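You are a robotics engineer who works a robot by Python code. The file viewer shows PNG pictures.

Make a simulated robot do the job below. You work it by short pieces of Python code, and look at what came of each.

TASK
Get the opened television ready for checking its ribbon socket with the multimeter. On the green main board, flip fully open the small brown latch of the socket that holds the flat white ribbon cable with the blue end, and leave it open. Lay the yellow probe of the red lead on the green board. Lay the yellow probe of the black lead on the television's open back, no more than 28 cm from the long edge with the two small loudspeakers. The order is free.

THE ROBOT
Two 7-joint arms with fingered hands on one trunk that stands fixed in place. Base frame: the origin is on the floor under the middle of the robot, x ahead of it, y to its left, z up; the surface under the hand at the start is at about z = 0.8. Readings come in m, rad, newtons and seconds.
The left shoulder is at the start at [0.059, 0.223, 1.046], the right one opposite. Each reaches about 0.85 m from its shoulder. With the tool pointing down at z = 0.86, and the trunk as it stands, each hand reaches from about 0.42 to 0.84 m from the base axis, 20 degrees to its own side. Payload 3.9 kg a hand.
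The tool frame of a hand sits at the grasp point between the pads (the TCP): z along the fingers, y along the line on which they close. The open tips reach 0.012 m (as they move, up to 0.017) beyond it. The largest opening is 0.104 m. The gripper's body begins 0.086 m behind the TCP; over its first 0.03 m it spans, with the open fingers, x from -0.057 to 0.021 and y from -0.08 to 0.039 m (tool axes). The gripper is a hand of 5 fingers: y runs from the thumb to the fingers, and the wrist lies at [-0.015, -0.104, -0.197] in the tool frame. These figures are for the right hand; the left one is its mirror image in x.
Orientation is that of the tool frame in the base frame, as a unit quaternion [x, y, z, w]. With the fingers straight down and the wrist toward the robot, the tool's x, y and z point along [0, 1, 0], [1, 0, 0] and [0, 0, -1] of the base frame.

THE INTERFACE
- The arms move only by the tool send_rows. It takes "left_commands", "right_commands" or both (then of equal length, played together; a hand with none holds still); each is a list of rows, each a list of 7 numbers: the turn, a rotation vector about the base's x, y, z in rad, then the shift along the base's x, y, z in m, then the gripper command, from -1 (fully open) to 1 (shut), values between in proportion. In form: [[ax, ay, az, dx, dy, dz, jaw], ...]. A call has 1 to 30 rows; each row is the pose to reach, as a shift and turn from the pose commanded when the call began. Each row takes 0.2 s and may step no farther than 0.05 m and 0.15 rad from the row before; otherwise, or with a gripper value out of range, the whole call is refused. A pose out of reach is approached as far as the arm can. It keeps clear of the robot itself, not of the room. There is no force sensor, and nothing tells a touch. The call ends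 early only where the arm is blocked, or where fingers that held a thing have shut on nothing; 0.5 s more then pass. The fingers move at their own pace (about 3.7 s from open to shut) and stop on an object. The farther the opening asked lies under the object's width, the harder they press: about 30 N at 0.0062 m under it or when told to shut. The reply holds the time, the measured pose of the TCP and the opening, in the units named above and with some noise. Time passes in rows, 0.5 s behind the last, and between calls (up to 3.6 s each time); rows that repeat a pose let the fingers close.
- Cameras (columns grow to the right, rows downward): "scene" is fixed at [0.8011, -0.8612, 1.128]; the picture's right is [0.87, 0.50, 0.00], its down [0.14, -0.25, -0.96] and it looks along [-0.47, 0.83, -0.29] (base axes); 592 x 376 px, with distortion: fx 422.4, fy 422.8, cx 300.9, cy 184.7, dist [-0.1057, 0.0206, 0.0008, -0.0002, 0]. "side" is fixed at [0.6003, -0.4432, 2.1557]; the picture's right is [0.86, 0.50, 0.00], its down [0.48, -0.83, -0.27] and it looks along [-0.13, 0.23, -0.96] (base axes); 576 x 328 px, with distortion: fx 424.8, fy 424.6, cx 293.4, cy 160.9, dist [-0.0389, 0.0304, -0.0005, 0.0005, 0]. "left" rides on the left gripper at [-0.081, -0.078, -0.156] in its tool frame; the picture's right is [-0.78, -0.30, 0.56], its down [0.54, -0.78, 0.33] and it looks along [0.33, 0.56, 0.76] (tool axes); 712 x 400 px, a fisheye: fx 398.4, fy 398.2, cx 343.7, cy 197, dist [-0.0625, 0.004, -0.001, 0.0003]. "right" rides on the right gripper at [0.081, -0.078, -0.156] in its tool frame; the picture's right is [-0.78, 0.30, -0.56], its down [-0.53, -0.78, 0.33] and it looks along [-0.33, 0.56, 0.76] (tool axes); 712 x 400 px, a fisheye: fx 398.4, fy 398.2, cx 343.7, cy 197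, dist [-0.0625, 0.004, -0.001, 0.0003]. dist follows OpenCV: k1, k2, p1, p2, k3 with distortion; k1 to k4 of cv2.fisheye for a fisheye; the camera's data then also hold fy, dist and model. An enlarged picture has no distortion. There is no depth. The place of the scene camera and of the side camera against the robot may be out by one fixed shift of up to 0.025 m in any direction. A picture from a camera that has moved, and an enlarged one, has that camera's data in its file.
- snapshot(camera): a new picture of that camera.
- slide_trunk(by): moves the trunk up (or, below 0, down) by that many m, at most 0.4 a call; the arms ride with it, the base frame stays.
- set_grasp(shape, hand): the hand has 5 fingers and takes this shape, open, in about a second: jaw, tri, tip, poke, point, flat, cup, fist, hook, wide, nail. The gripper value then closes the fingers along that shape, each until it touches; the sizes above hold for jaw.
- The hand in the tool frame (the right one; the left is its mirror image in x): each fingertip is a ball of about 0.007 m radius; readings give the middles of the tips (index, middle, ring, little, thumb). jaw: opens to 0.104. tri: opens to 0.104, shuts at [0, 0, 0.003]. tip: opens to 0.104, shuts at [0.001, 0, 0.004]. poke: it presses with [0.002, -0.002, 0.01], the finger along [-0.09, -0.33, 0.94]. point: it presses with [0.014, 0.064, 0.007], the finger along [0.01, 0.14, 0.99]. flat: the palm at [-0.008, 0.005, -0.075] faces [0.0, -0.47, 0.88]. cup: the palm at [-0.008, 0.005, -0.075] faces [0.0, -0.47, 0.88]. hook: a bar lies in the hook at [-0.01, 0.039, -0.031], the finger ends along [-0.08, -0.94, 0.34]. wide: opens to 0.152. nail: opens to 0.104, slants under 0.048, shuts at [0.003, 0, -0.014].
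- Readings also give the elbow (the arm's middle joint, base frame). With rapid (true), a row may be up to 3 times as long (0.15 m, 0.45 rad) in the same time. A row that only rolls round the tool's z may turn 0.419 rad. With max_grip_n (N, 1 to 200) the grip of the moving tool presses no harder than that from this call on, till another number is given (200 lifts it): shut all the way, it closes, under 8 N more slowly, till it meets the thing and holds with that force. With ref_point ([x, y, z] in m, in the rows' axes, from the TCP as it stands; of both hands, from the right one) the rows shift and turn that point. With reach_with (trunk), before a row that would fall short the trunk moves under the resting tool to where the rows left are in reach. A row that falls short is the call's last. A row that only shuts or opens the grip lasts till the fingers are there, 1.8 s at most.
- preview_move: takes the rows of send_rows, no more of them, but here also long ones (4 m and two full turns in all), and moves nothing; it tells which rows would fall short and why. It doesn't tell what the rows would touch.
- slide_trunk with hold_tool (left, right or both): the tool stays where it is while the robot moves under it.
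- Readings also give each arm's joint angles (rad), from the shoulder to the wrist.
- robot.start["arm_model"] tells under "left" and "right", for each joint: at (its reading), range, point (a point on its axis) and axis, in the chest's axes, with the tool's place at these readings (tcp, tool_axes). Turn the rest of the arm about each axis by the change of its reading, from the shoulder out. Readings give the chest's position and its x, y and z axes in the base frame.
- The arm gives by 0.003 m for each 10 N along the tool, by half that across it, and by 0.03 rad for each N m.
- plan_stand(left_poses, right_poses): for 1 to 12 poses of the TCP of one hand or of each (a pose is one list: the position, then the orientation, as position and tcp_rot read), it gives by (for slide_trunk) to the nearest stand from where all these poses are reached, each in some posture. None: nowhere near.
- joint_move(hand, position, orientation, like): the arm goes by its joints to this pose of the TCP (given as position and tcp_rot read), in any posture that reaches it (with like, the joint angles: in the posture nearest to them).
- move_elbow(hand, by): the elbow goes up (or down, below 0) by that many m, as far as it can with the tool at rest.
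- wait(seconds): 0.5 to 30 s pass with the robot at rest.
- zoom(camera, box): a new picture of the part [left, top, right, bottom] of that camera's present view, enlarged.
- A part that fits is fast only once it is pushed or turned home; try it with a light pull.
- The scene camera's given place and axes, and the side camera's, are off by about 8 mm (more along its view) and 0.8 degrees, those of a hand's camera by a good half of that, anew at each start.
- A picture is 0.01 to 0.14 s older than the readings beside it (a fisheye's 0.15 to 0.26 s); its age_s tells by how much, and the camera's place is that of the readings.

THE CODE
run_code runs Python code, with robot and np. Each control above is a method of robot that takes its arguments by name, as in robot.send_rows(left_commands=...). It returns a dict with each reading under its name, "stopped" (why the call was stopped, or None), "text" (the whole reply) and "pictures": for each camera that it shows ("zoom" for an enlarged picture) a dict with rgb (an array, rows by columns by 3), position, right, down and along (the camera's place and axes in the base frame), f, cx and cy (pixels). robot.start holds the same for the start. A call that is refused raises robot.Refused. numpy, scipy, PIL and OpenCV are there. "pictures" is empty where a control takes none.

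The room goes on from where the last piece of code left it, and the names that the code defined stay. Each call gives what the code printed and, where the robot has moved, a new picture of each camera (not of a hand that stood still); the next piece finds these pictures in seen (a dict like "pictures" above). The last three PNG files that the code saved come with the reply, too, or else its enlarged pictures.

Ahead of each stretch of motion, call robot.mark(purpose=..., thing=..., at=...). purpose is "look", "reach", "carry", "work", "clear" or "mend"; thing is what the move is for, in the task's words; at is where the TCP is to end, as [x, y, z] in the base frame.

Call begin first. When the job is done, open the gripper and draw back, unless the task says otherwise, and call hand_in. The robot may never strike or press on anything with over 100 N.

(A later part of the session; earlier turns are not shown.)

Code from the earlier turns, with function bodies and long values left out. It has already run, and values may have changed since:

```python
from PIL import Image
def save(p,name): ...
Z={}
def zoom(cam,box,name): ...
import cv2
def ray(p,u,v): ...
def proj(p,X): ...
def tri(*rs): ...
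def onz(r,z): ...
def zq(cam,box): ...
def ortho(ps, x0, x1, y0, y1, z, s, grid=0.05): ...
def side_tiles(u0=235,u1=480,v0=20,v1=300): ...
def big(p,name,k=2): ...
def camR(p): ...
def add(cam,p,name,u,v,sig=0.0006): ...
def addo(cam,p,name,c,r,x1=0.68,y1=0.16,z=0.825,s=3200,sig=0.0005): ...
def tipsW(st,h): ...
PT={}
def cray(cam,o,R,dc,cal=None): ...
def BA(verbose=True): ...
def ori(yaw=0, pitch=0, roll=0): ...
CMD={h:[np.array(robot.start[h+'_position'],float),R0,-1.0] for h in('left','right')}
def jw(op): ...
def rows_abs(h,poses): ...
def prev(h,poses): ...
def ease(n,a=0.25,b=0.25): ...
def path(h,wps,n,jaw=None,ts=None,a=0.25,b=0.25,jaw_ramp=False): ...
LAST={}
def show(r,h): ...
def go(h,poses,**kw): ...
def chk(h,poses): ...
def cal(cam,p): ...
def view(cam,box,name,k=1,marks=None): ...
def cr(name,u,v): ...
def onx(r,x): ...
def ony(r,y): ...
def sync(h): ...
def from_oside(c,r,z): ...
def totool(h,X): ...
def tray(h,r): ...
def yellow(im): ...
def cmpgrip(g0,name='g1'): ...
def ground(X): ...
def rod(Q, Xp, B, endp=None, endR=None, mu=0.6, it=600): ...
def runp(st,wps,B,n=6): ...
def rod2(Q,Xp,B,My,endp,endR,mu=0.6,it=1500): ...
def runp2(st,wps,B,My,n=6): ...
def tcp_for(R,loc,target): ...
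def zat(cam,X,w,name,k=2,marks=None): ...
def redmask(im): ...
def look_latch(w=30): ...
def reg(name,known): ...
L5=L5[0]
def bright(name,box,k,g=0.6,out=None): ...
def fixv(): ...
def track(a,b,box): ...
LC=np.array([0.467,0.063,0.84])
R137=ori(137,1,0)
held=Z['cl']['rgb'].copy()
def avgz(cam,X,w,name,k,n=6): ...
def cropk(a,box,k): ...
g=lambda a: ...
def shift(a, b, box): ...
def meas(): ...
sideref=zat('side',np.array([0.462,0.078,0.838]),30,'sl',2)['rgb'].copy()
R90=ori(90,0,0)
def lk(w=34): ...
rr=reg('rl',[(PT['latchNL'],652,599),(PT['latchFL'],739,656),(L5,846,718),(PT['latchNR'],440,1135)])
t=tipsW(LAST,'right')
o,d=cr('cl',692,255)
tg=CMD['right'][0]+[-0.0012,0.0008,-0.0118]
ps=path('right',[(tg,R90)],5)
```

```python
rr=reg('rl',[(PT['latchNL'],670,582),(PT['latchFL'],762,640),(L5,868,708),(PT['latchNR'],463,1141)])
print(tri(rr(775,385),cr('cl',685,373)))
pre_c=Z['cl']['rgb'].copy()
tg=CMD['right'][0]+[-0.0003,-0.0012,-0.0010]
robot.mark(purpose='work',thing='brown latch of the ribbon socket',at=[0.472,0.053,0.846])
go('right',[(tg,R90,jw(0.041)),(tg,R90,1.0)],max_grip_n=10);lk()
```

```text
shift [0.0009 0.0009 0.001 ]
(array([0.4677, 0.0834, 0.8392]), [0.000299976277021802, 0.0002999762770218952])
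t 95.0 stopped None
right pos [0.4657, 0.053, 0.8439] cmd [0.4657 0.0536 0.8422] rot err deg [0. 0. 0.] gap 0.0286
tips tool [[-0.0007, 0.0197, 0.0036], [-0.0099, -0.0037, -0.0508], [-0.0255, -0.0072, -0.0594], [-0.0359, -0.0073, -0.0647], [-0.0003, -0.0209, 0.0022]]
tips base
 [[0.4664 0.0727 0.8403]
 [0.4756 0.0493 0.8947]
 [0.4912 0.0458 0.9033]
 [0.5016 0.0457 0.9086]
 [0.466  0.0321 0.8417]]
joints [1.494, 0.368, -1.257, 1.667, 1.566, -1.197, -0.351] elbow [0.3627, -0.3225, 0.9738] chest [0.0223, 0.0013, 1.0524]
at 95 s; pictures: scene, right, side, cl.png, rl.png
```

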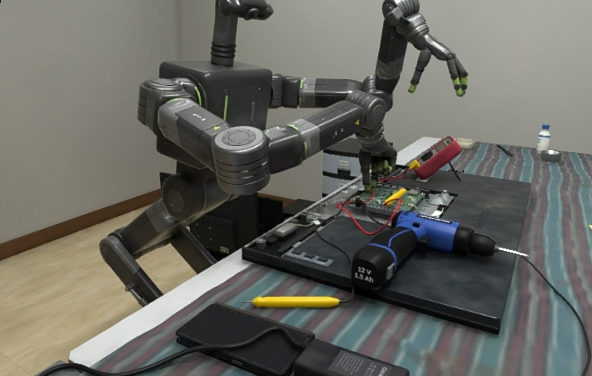

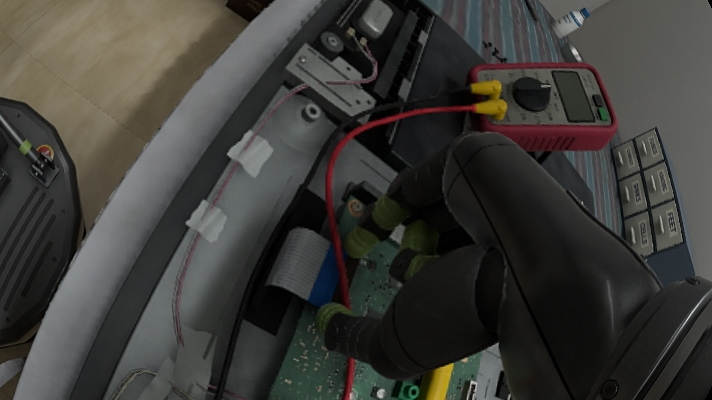

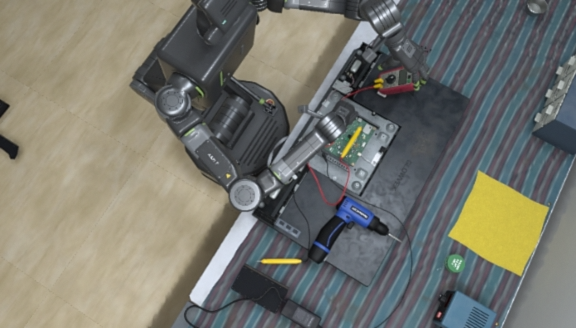

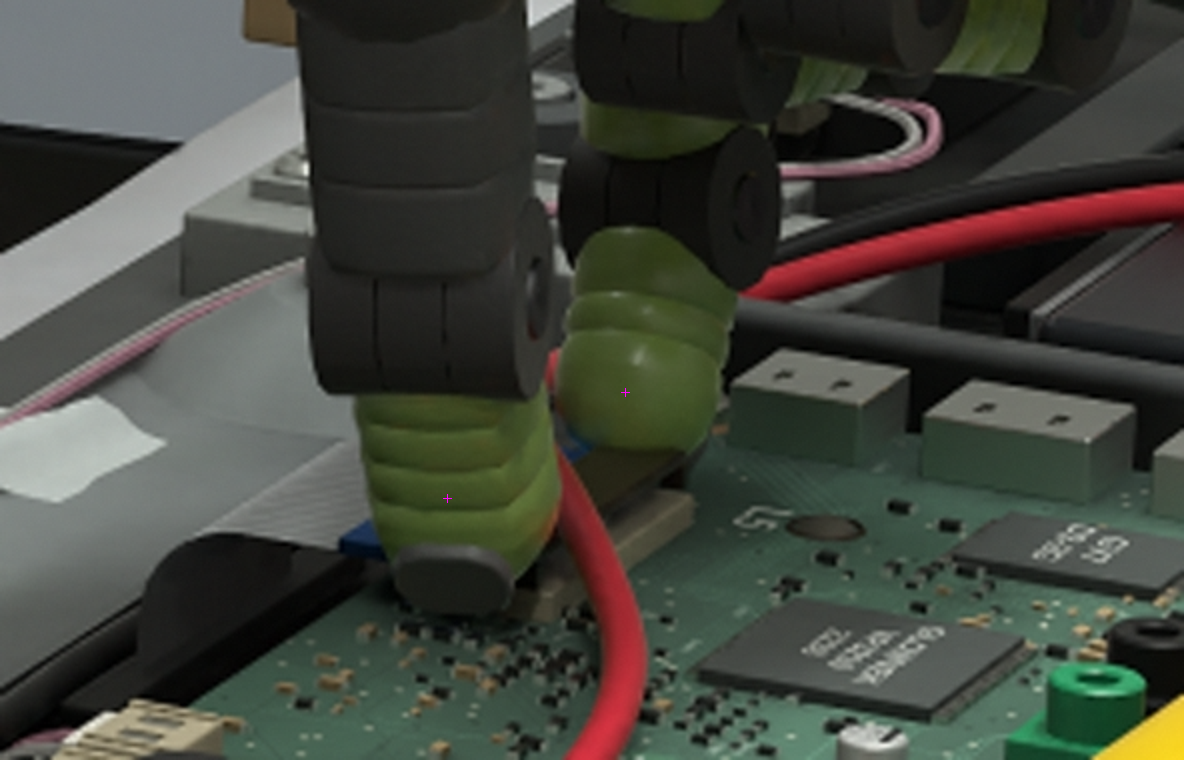

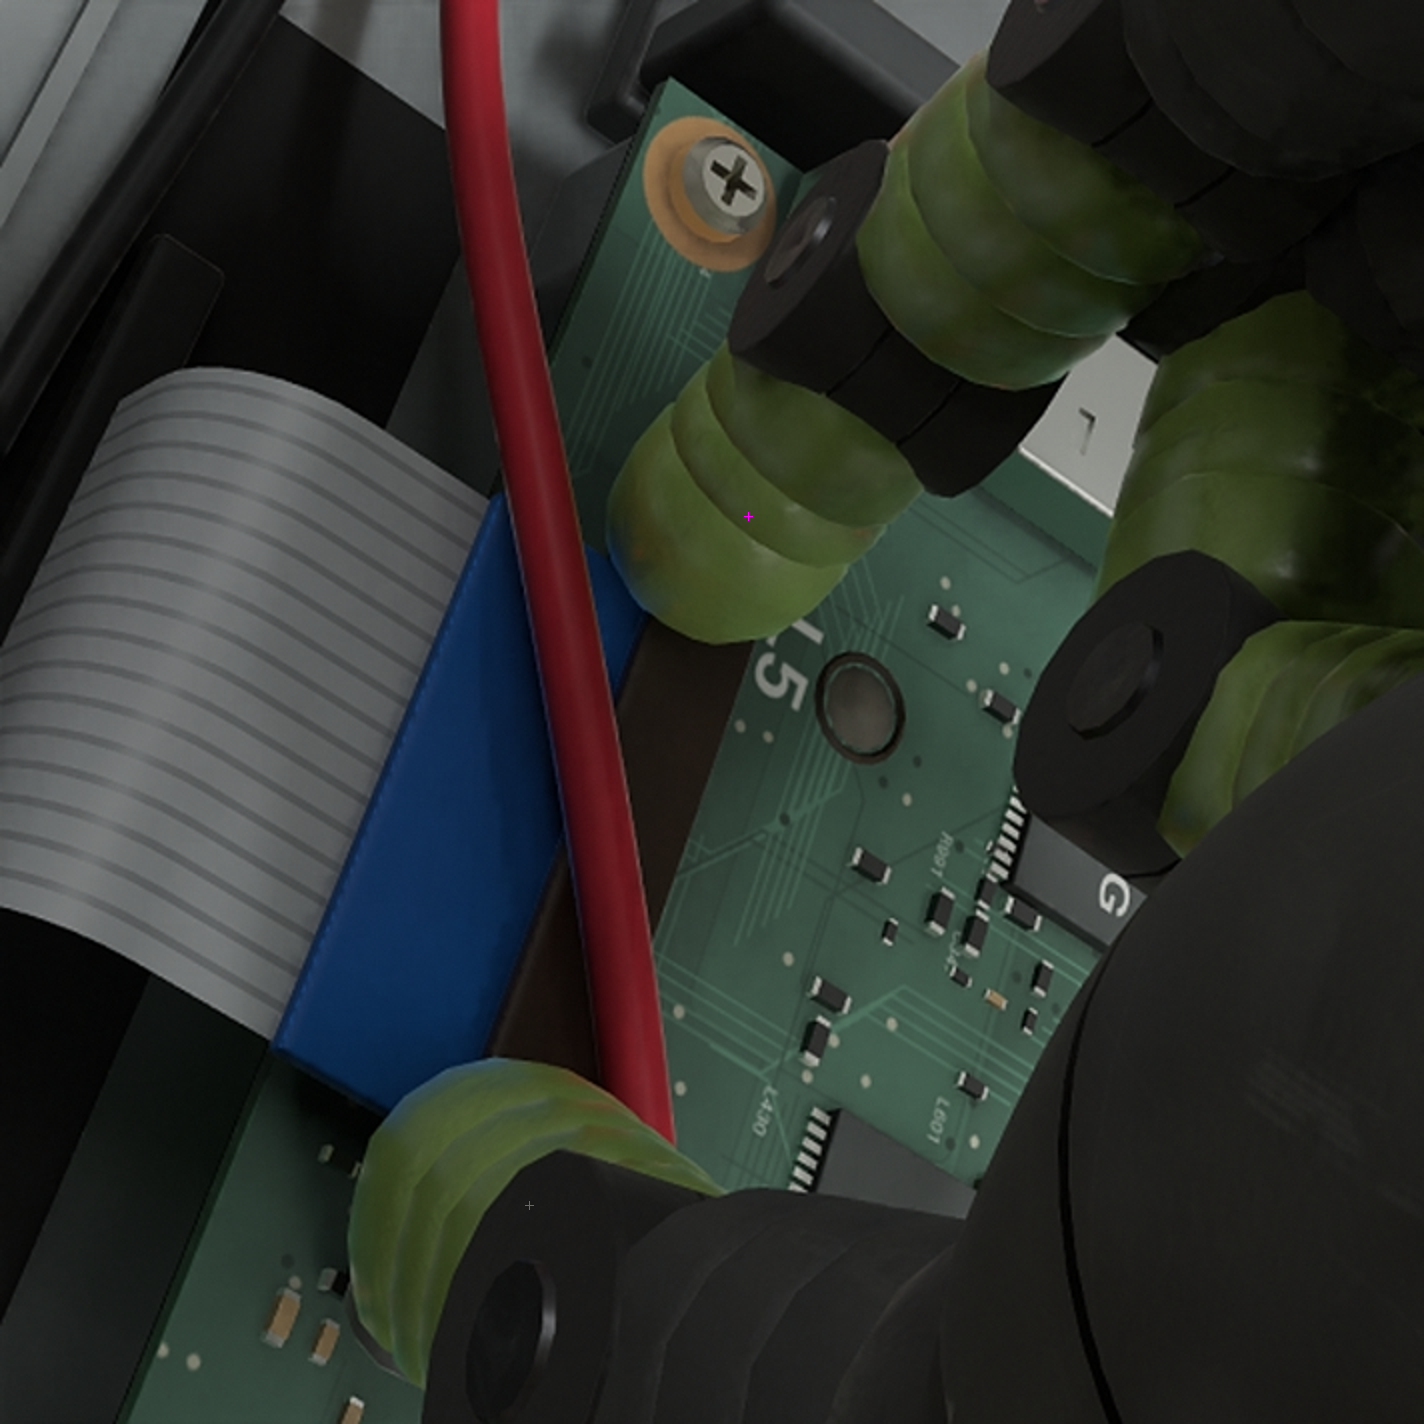

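```python
rr=reg('rl',[(L5,860,708),(PT['blueNR'],274,1047)])
print(tri(rr(721,529),cr('cl',639,389)))
pinch_c=Z['cl']['rgb'].copy()
print(shift(pre_c,pinch_c,(355,575,480,665)),shift(pre_c,pinch_c,(740,130,820,270)))
bright('cl',[320,300,760,640],3)
```

```text
shift [0.0014 0.0013 0.0009]
(array([0.4672, 0.0731, 0.8404]), [0.0003742737858406441, 0.0003742737858407818])
[ 36.65 -36.31   0.93] [-39.1   15.52   0.82]
at 95 s; pictures: cl_b.png
```

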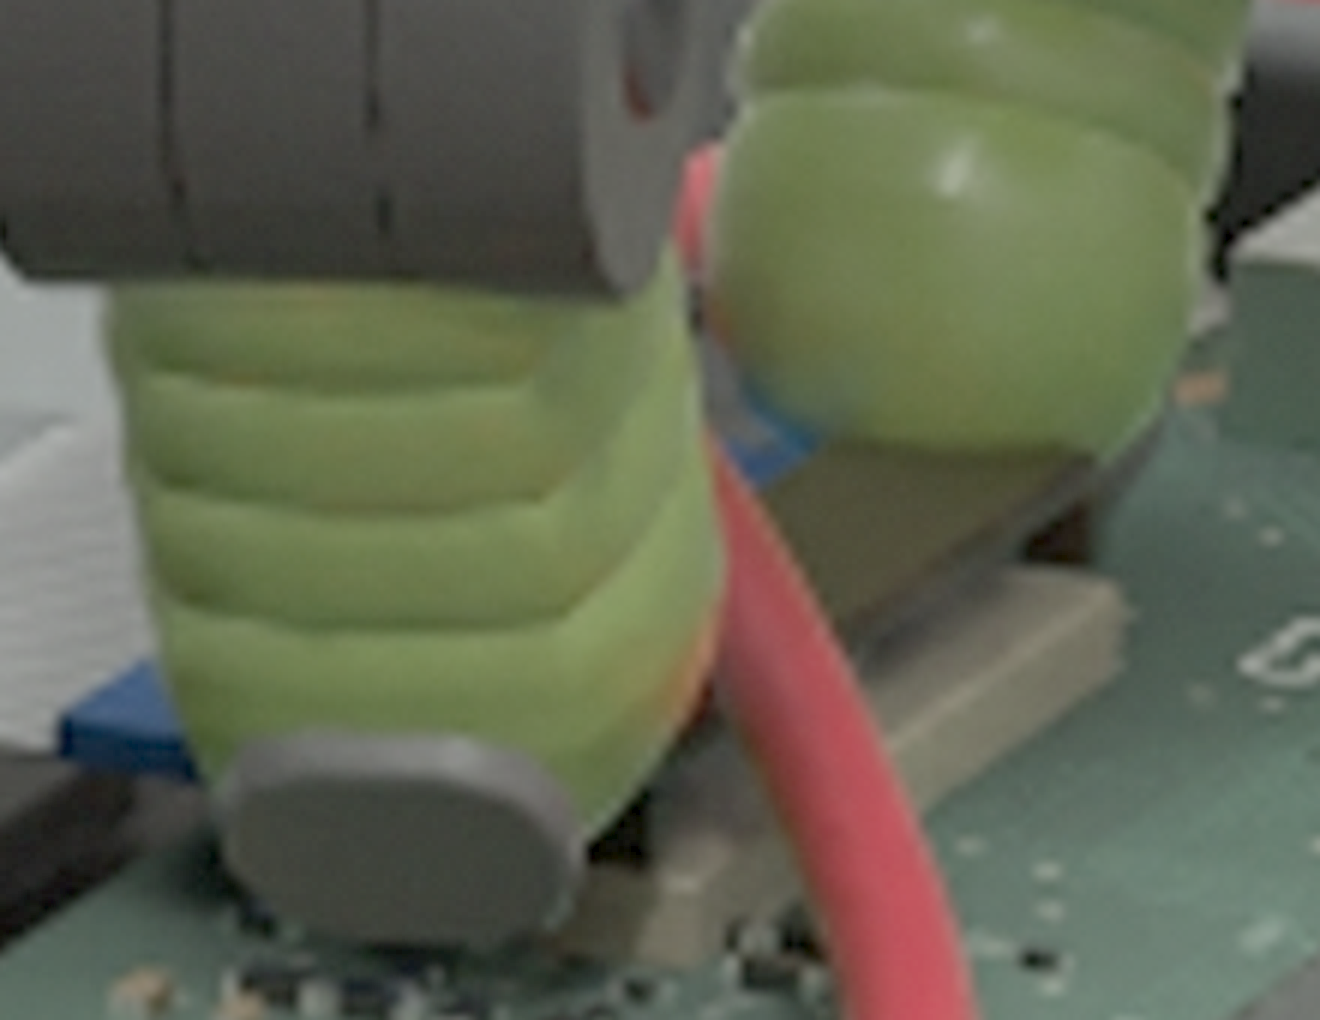

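```python
c=CMD['right'][0].copy()
robot.mark(purpose='mend',thing='brown latch of the ribbon socket',at=[0.4835,0.068,0.8284])
ps=[(c+[0,0,0.0005],R90,jw(0.06))]
CMD0=CMD['right'][:]
ps+= [(c+[0.0005*i,0.0004*i,z],ori(90+2*i,0,0),jw(0.06)) for i,z in enumerate((0.004,0.011,0.018,0.022))]
go('right',ps,max_grip_n=15)
r=robot.set_grasp(shape='nail',hand='right');LAST.update(r);show(r,'right');CMD['right'][2]=-1
J=jw(0.028)
ps=path('right',[(np.array([0.476,0.061,0.864]),ori(120,1,0)),(np.array([0.4835,0.068,0.850]),R137)],12,jaw=J)
chk('right',ps)
go('right',ps)
```

```text
t 97.8 stopped None
right pos [0.4694, 0.0551, 0.8643] cmd [0.4672 0.0548 0.8642] rot err deg [-0.2228 -0.1264 -0.0407] gap 0.0621
tips tool [[0.0001, 0.038, 0.004], [-0.0077, -0.0047, -0.0473], [-0.0252, -0.0063, -0.0559], [-0.0362, -0.0078, -0.0628], [-0.0002, -0.0381, 0.0039]]
tips base
 [[0.4654 0.0929 0.8601]
 [0.4774 0.0514 0.9116]
 [0.495  0.0517 0.9203]
 [0.5061 0.0513 0.9272]
 [0.4736 0.0172 0.8606]]
joints [1.527, 0.337, -1.223, 1.606, 1.653, -1.269, -0.475] elbow [0.3669, -0.3142, 0.9849] chest [0.0231, -0.0007, 1.0531]
t 98.7 stopped None
right pos [0.4692, 0.0551, 0.8644] cmd [0.4672 0.0548 0.8642] rot err deg [-0.3372 -0.1324 -0.0407] gap 0.0893
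tips tool [[-0.0005, 0.058, 0.002], [-0.0077, -0.0047, -0.0473], [-0.0252, -0.0063, -0.0559], [-0.0362, -0.0078, -0.0628], [-0.0003, -0.0572, 0.0022]]
tips base
 [[ 0.4637  0.1128  0.862 ]
 [ 0.4772  0.0515  0.9117]
 [ 0.4948  0.0518  0.9204]
 [ 0.5059  0.0515  0.9273]
 [ 0.4754 -0.0018  0.8625]]
joints [1.527, 0.337, -1.223, 1.607, 1.651, -1.269, -0.473] elbow [0.3669, -0.3142, 0.9849] chest [0.0231, -0.0008, 1.0531]
max step 0.004900464698404675 0.07955028079630172
t 101.5 stopped None
right pos [0.4844, 0.0672, 0.8492] cmd [0.4835 0.068  0.85  ] rot err deg [ 0.1295 -0.0095 -0.0751] gap 0.0276
tips tool [[0.0032, 0.0213, -0.0138], [-0.009, -0.0044, -0.0463], [-0.0245, -0.0066, -0.0547], [-0.0367, -0.0075, -0.062], [0.0024, -0.022, -0.0149]]
tips base
 [[0.4665 0.0795 0.8627]
 [0.4932 0.0712 0.8956]
 [0.5052 0.0811 0.904 ]
 [0.5141 0.0895 0.9114]
 [0.4986 0.0506 0.8644]]
joints [1.557, 0.068, -1.218, 1.112, 1.868, -1.649, -1.323] elbow [0.382, -0.2264, 0.9929] chest [0.0228, 0.0015, 1.0534]
at 102 s; pictures: scene, right, side
```

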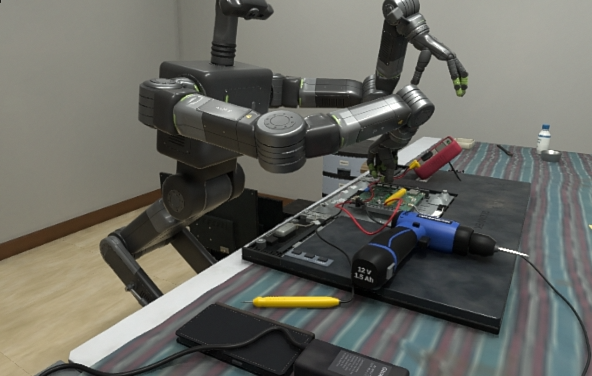

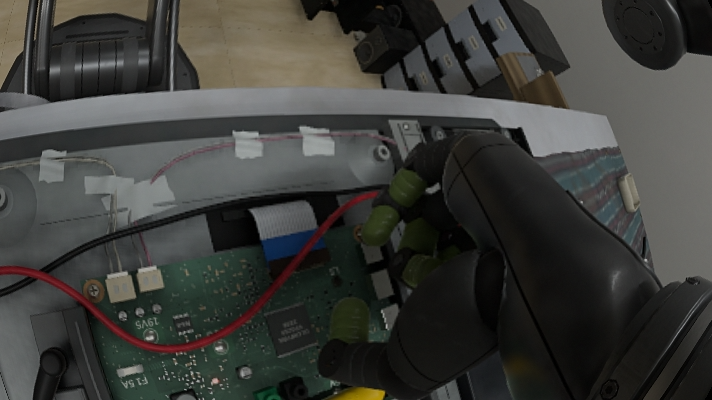

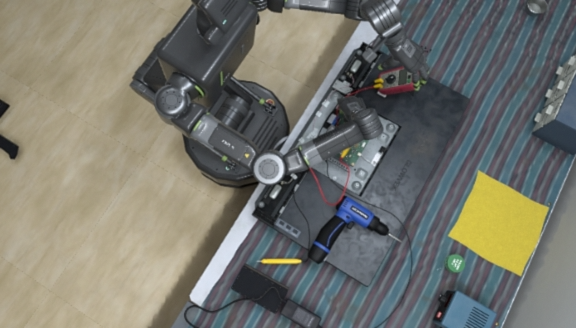

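```python
q=avgz('scene',LC+[0,0,0.012],28,'h1',2,4)
bright('h1',[300,480,720,760],3,g=0.55)
q=avgz('left',np.array([0.467,0.075,0.85]),90,'h2',1,2)
```

```text
at 102 s; pictures: h1.png, h1_b.png, h2.png
```

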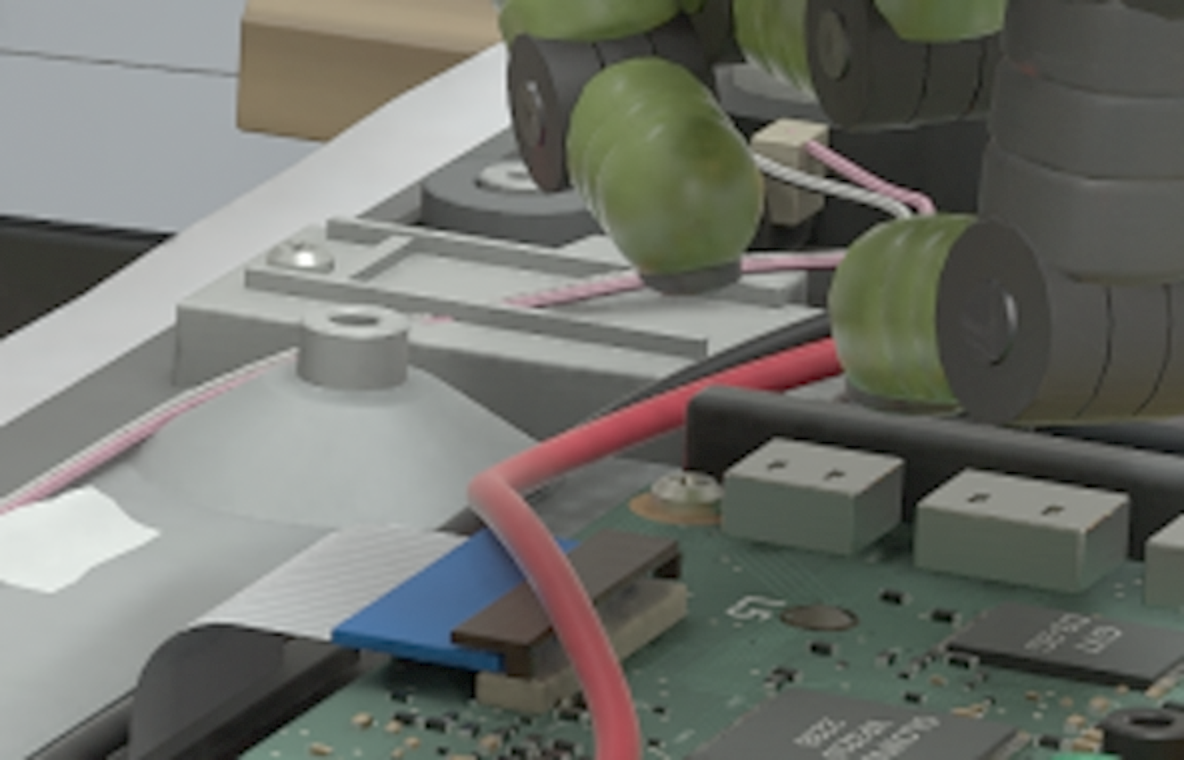

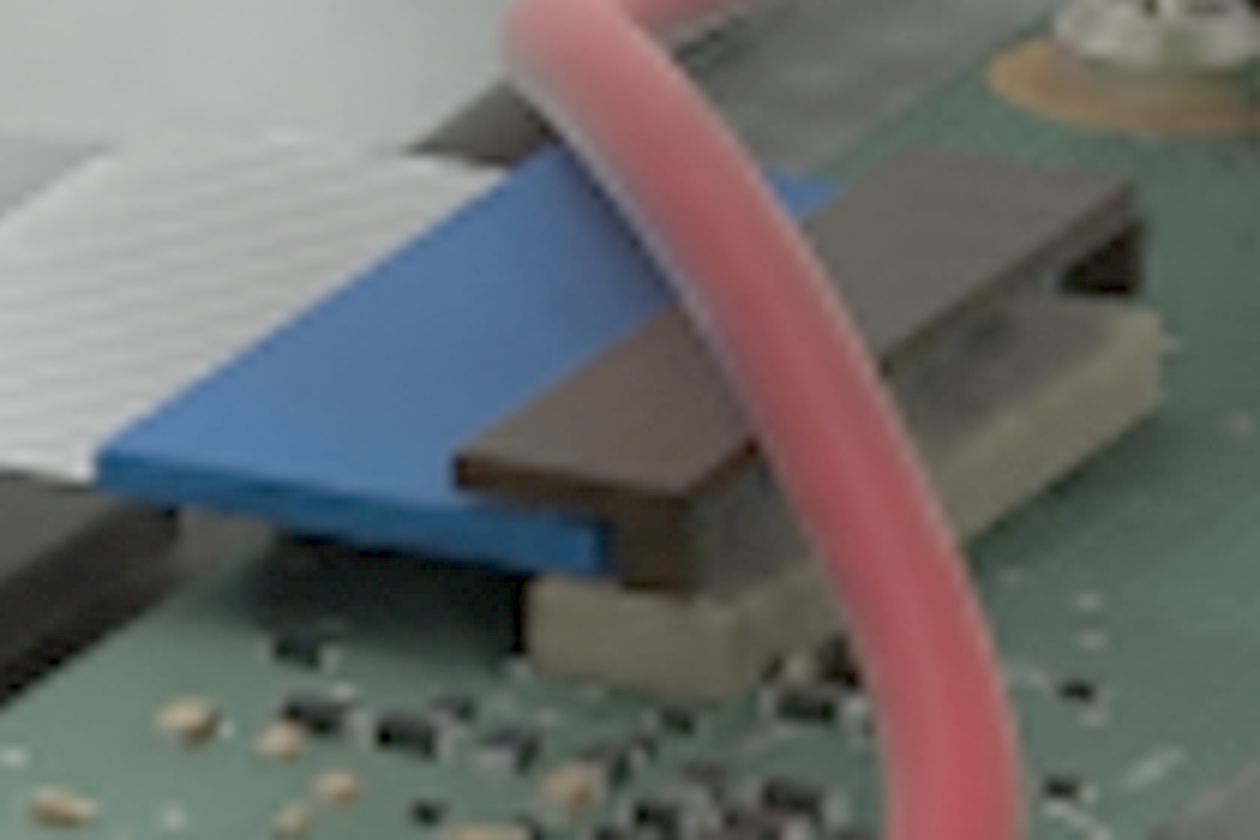

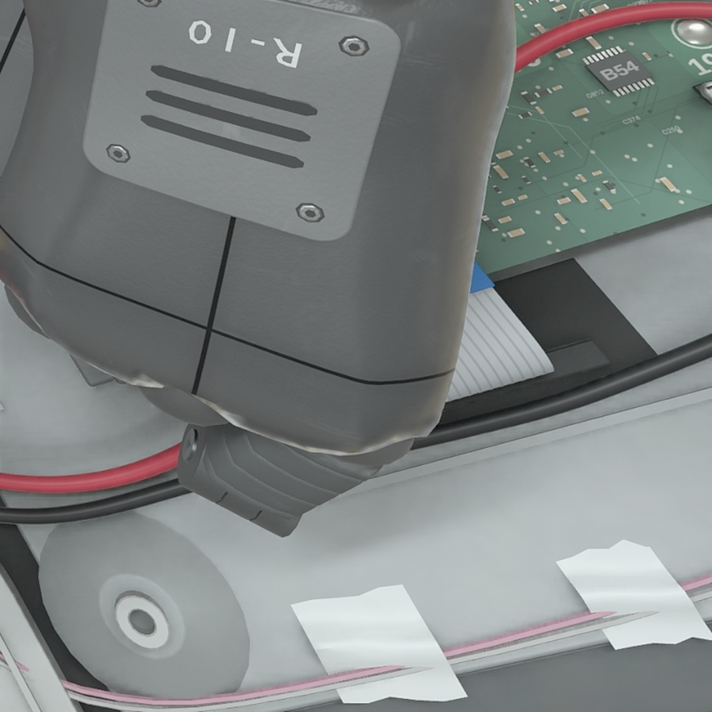

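```python
sn=avgz('side',np.array([0.462,0.078,0.838]),30,'sl',2,4)['rgb']
for nm,bx in dict(blueNR=(300,560,380,600),whiteL=(320,290,420,360),whiteR=(170,500,260,590),latchR=(400,560,470,600)).items(): print(nm,shift(sideref,sn,bx))
cn=avgz('scene',LC+[0,0,0.004],28,'cl',2,4)['rgb']
for nm,bx in dict(blueNR=(320,515,400,570),blueFR=(440,555,515,590),whiteL=(330,420,470,470),whiteR=(150,510,260,580)).items(): print(nm,shift(held,cn,bx))
Image.fromarray(np.hstack([cropk(g(sideref.astype(float)),(300,330,680,650),2),cropk(g(sn.astype(float)),(300,330,680,650),2)])).save('cmp1.png')
Image.fromarray(np.vstack([cropk(g(held.astype(float)),(320,400,740,630),3),cropk(g(cn.astype(float)),(320,400,740,630),3)])).save('cmp2.png')
Image.fromarray(np.hstack([cropk(255*(held/255.)**0.45,(560,280,760,500),4),cropk(255*(Z['h1']['rgb']/255.)**0.45,(598,102,798,322),4)])).save('cmp3.png')
```

```text
blueNR [1.05 1.35 1.  ]
whiteL [0.58 0.68 1.  ]
whiteR [0.25 0.44 1.  ]
latchR [-12.91  20.16   1.  ]
blueNR [1.75 2.81 1.  ]
blueFR [-0.68  2.83  0.96]
whiteL [0.64 1.97 0.96]
whiteR [-0.25  1.64  0.99]
at 102 s; pictures: cmp1.png, cmp2.png, cmp3.png
```

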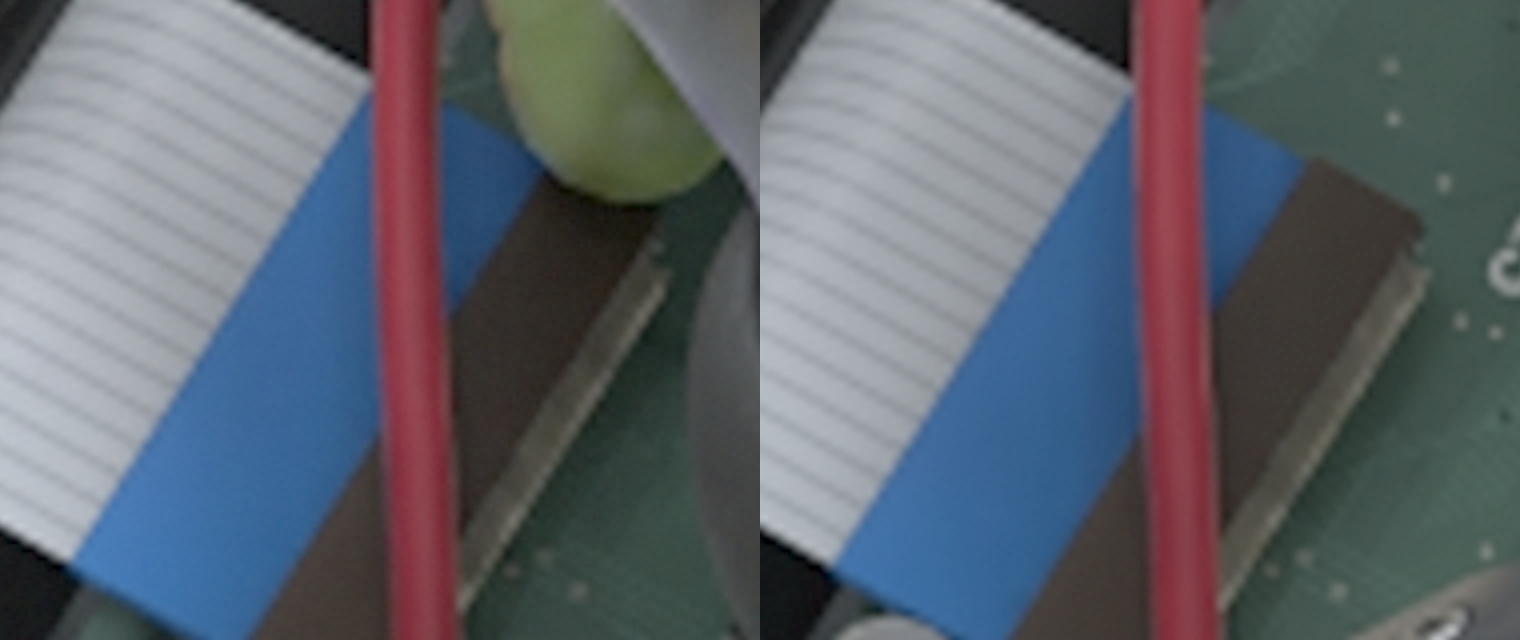

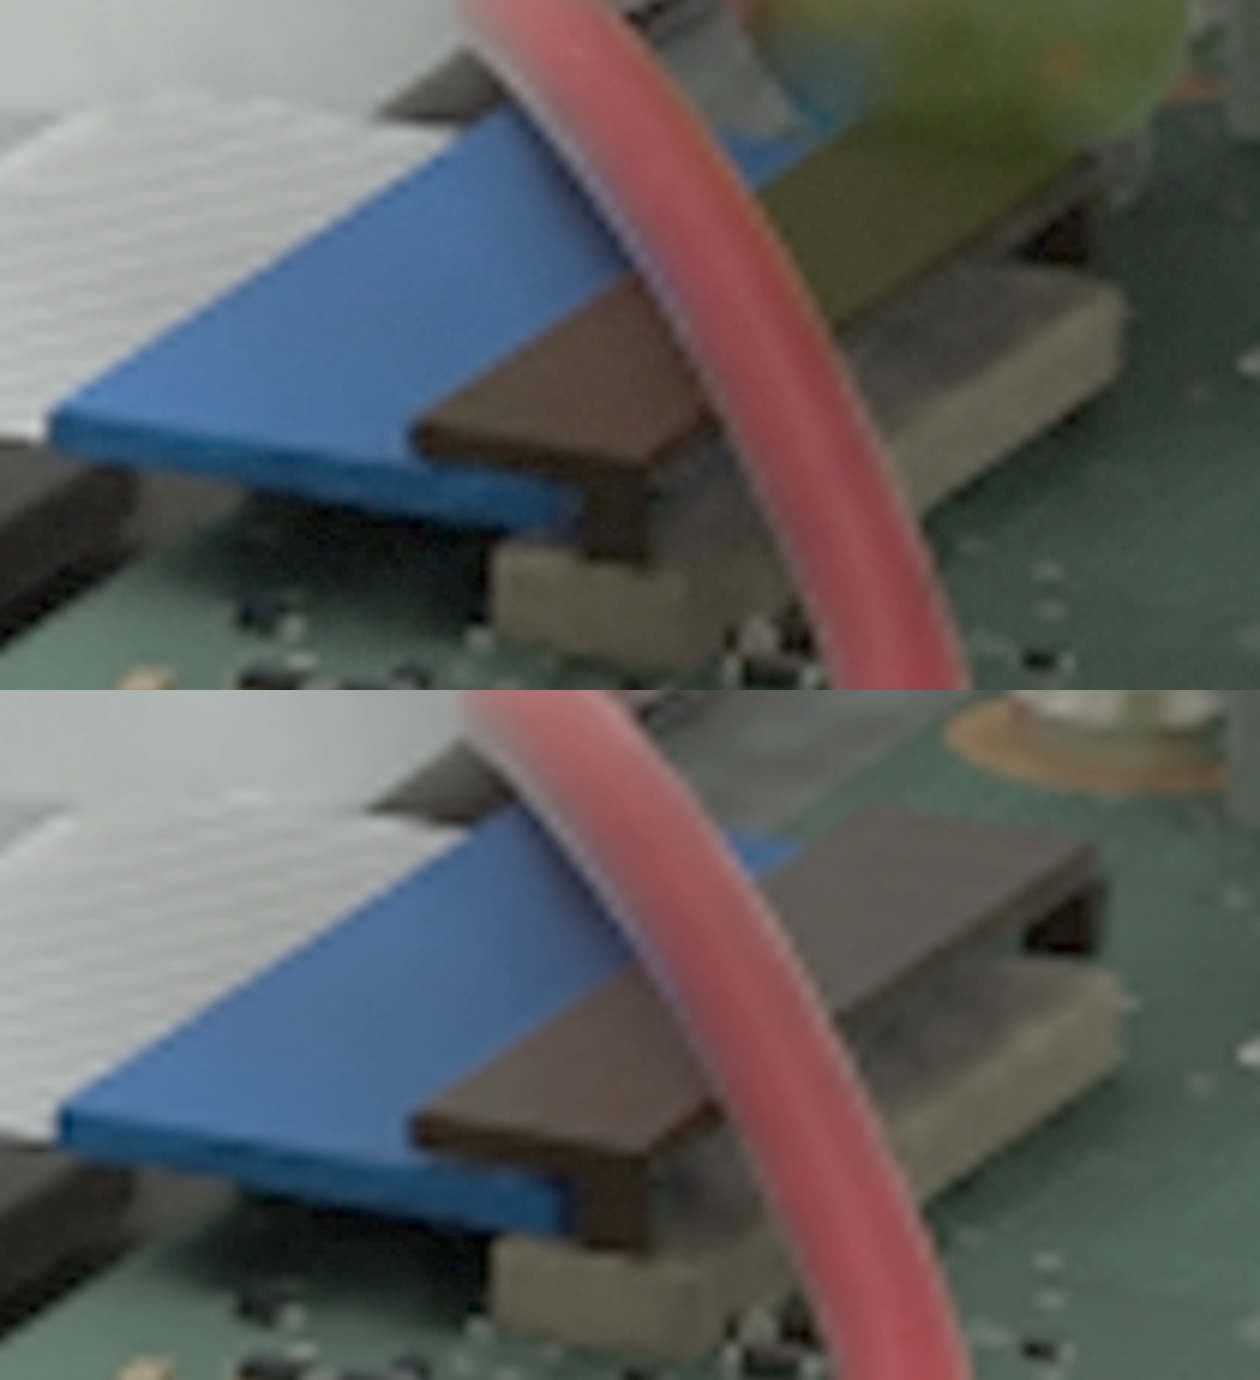

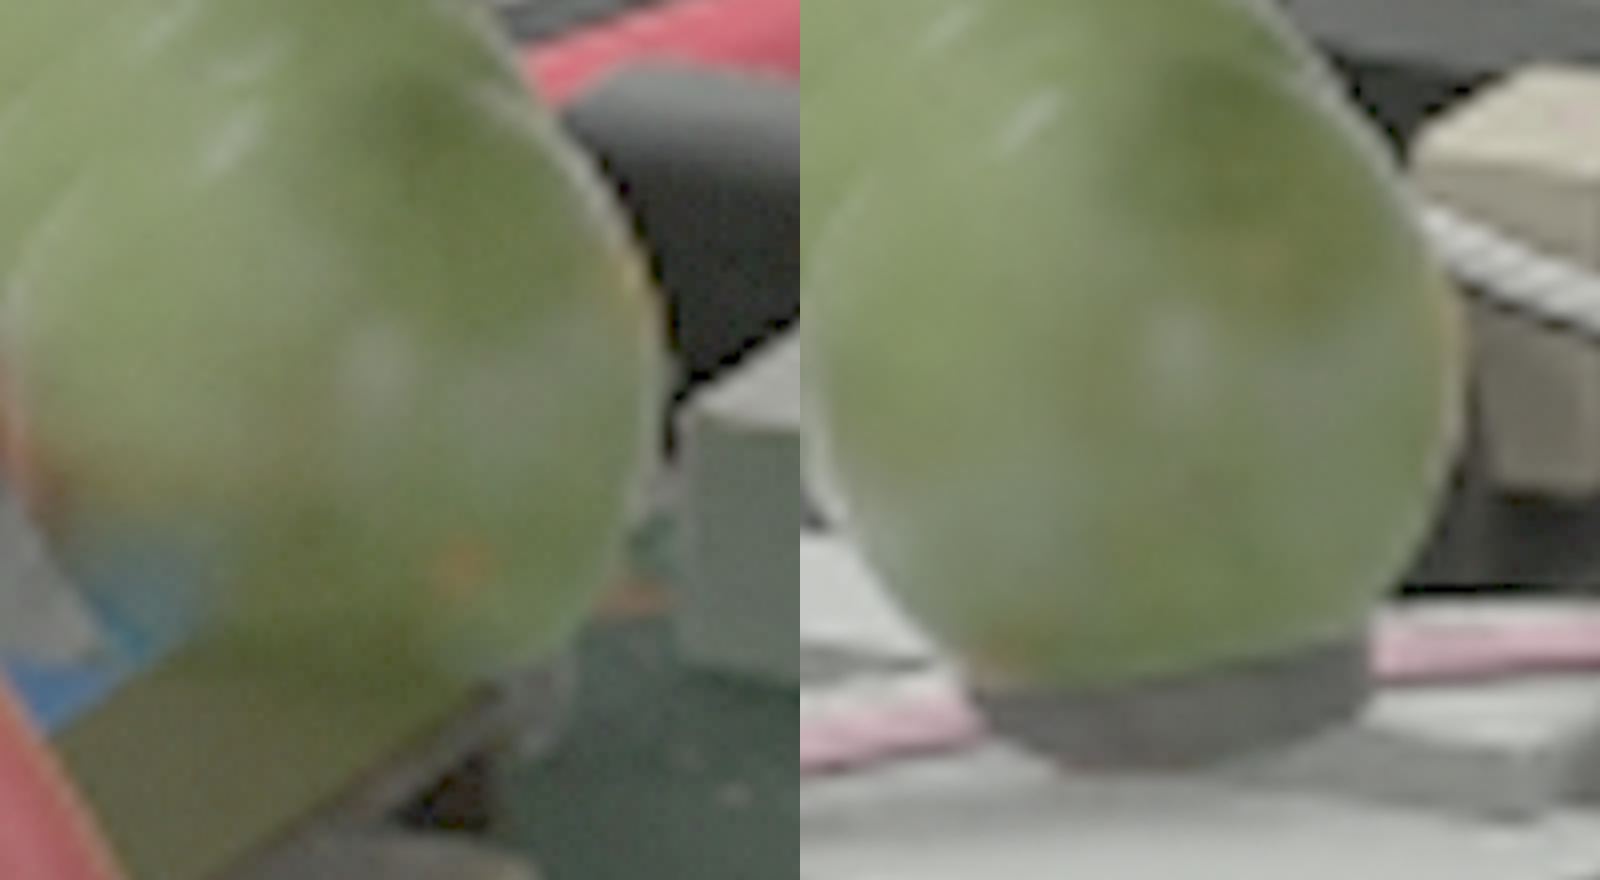

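```python
o,d=cr('h1',680,192)
for y in (0.078,0.0795,0.081): print(o+d*(y-o[1])/d[1])
tg=np.array([0.4835,0.068,0.8298])
robot.mark(purpose='reach',thing='brown latch of the ribbon socket',at=tg.tolist())
go('right',path('right',[(tg,R137)],6))
look_latch(28);zat('side',np.array([0.462,0.078,0.838]),30,'sl',2);
```

```text
[0.4686 0.078  0.865 ]
[0.4681 0.0795 0.8646]
[0.4676 0.081  0.8642]
t 103.2 stopped None
right pos [0.4845, 0.0673, 0.8286] cmd [0.4835 0.068  0.8298] rot err deg [ 0.1303 -0.0091 -0.1207] gap 0.0276
tips tool [[0.0032, 0.0213, -0.0138], [-0.009, -0.0044, -0.0463], [-0.0245, -0.0066, -0.0547], [-0.0367, -0.0075, -0.062], [0.0024, -0.022, -0.0149]]
tips base
 [[0.4666 0.0797 0.8421]
 [0.4933 0.0713 0.875 ]
 [0.5054 0.0812 0.8834]
 [0.5143 0.0896 0.8908]
 [0.4987 0.0507 0.8438]]
joints [1.522, 0.068, -1.229, 1.107, 1.843, -1.628, -1.346] elbow [0.3806, -0.2281, 0.9824] chest [0.0228, 0.0015, 1.0533]
at 103 s; pictures: scene, right, side, cl.png, rl.png, sl.png
```

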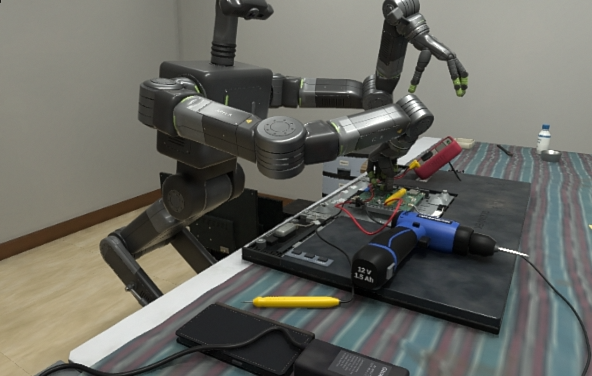

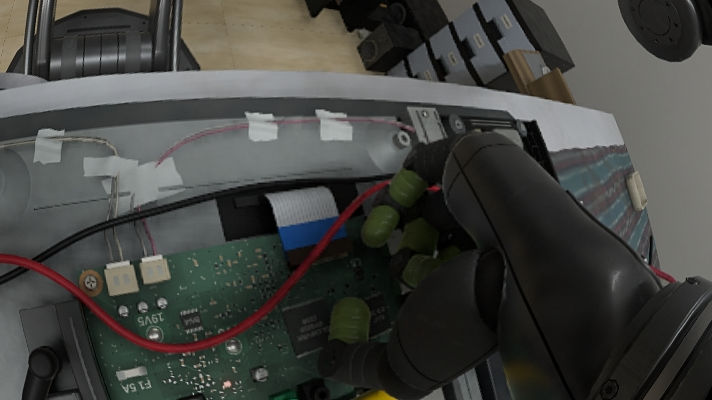

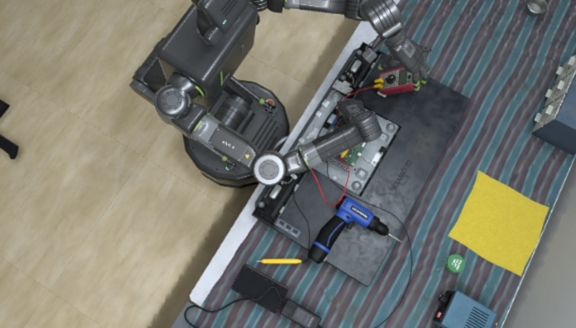

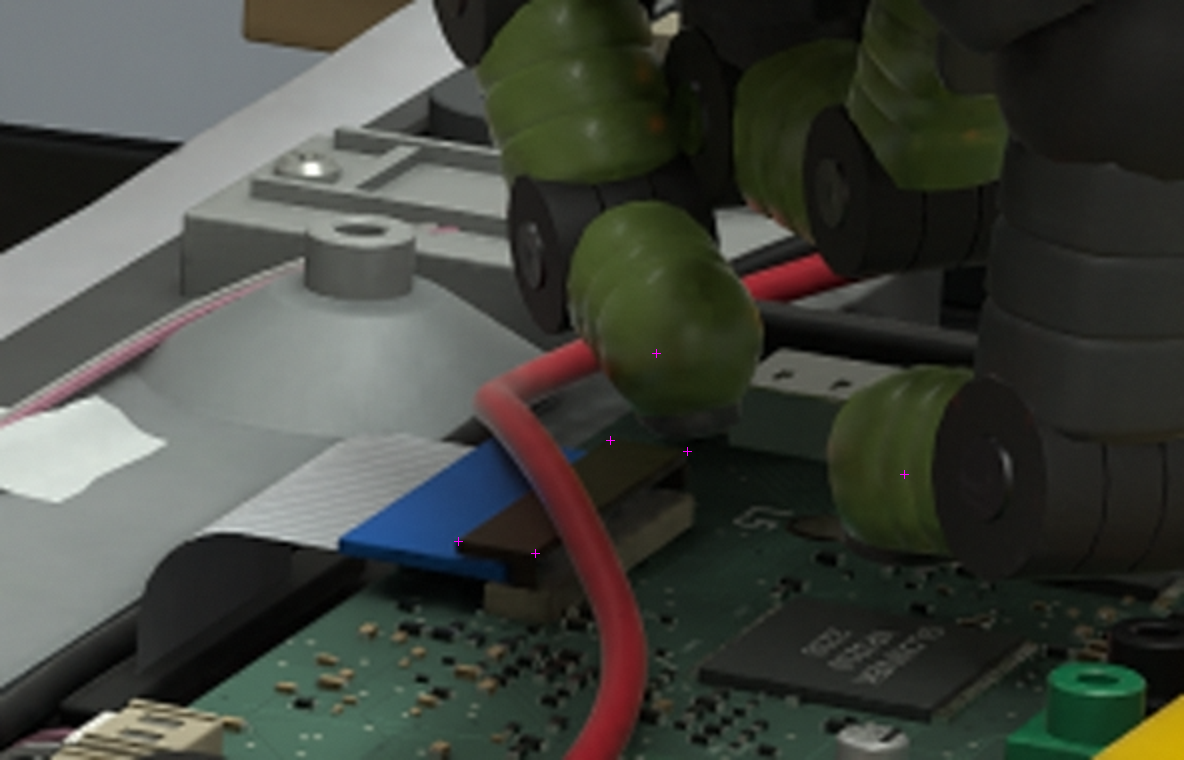

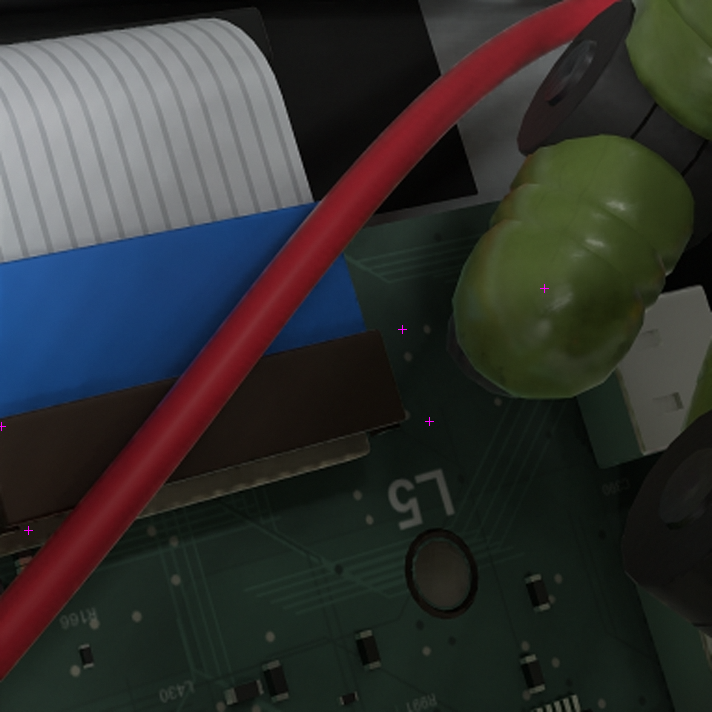

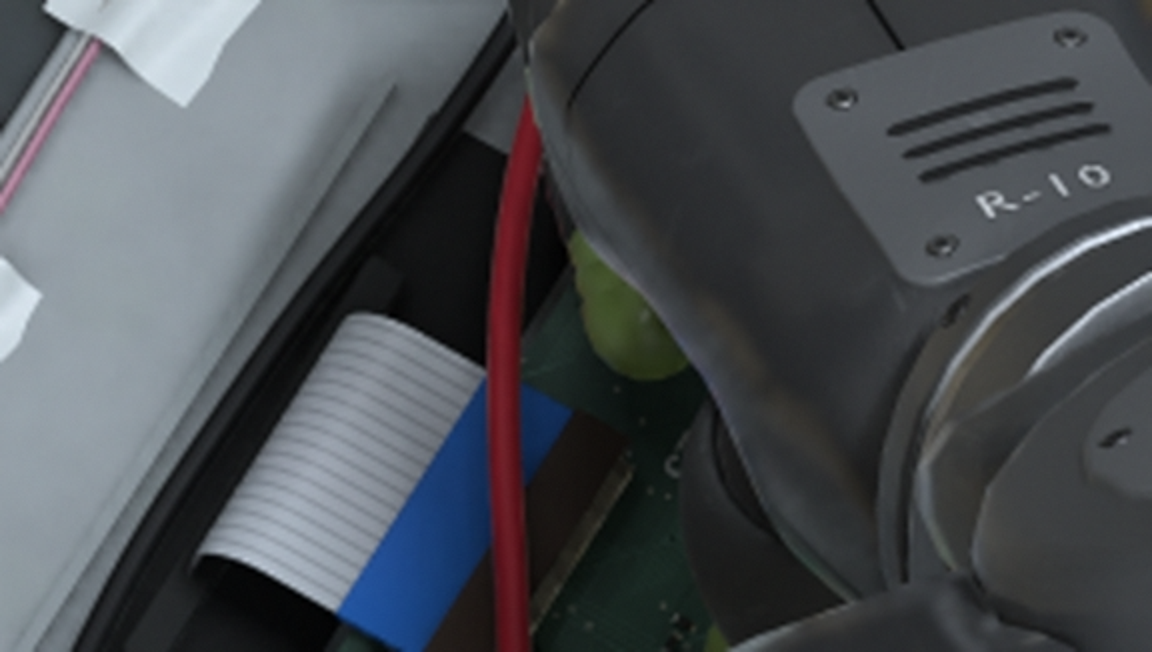

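```python
ref_c=Z['cl']['rgb'].copy();ref_s=Z['sl']['rgb'].copy()
def gm(im):
    a=cv2.GaussianBlur(im.astype(np.float32),(0,0),1.5)
    return np.clip(((a[...,0]+a[...,1])/2-a[...,2])/(a.sum(2)+30)*12,0,1)*(a[...,1]>a[...,0]*0.95)
def ballpos():
    ds=shift(gm(ref_s),gm(Z['sl']['rgb']),(565,310,670,395));dc=shift(gm(ref_c),gm(Z['cl']['rgb']),(600,250,775,385))
    X=tri(cr('sl',639+ds[0],322+ds[1]),cr('cl',681+dc[0],334+dc[1]));print('ball',X,ds,dc);return X[0]
b0=ballpos()
print('wedged',tri(cr('sl',609,374),cr('cl',650,373)))
c=CMD['right'][0].copy()
tg=c+[0.0003,-0.005,-0.0006]
robot.mark(purpose='work',thing='brown latch of the ribbon socket',at=[0.489,0.059,0.834])
go('right',path('right',[(tg,R137)],3))
look_latch(28);zat('side',np.array([0.462,0.078,0.838]),30,'sl',2);ballpos();
```

```text
ball (array([0.4685, 0.0795, 0.844 ]), [0.00027142612473636383, 0.00027142612473624993]) [-0.01  0.    1.  ] [ 0.01 -0.01  1.  ]
wedged (array([0.4682, 0.0732, 0.8421]), [0.0001360130851120922, 0.000136013085112116])
t 104.1 stopped None
right pos [0.4854, 0.0622, 0.8279] cmd [0.4838 0.063  0.8292] rot err deg [ 0.1295 -0.0095 -0.0751] gap 0.0272
tips tool [[0.0027, 0.0208, -0.0144], [-0.009, -0.0044, -0.0463], [-0.0245, -0.0066, -0.0547], [-0.0367, -0.0075, -0.062], [0.0024, -0.022, -0.0149]]
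tips base
 [[0.4682 0.0746 0.842 ]
 [0.4942 0.0662 0.8743]
 [0.5062 0.0761 0.8827]
 [0.5151 0.0845 0.8901]
 [0.4996 0.0456 0.8431]]
joints [1.518, 0.082, -1.225, 1.119, 1.843, -1.632, -1.347] elbow [0.3789, -0.2296, 0.9813] chest [0.0228, 0.0015, 1.0533]
ball (array([0.4686, 0.0742, 0.8438]), [0.000349608375589598, 0.00034960837558965275]) [-22.8   40.22   0.96] [-18.99  17.71   0.96]
at 104 s; pictures: scene, right, side, cl.png, rl.png, sl.png
```

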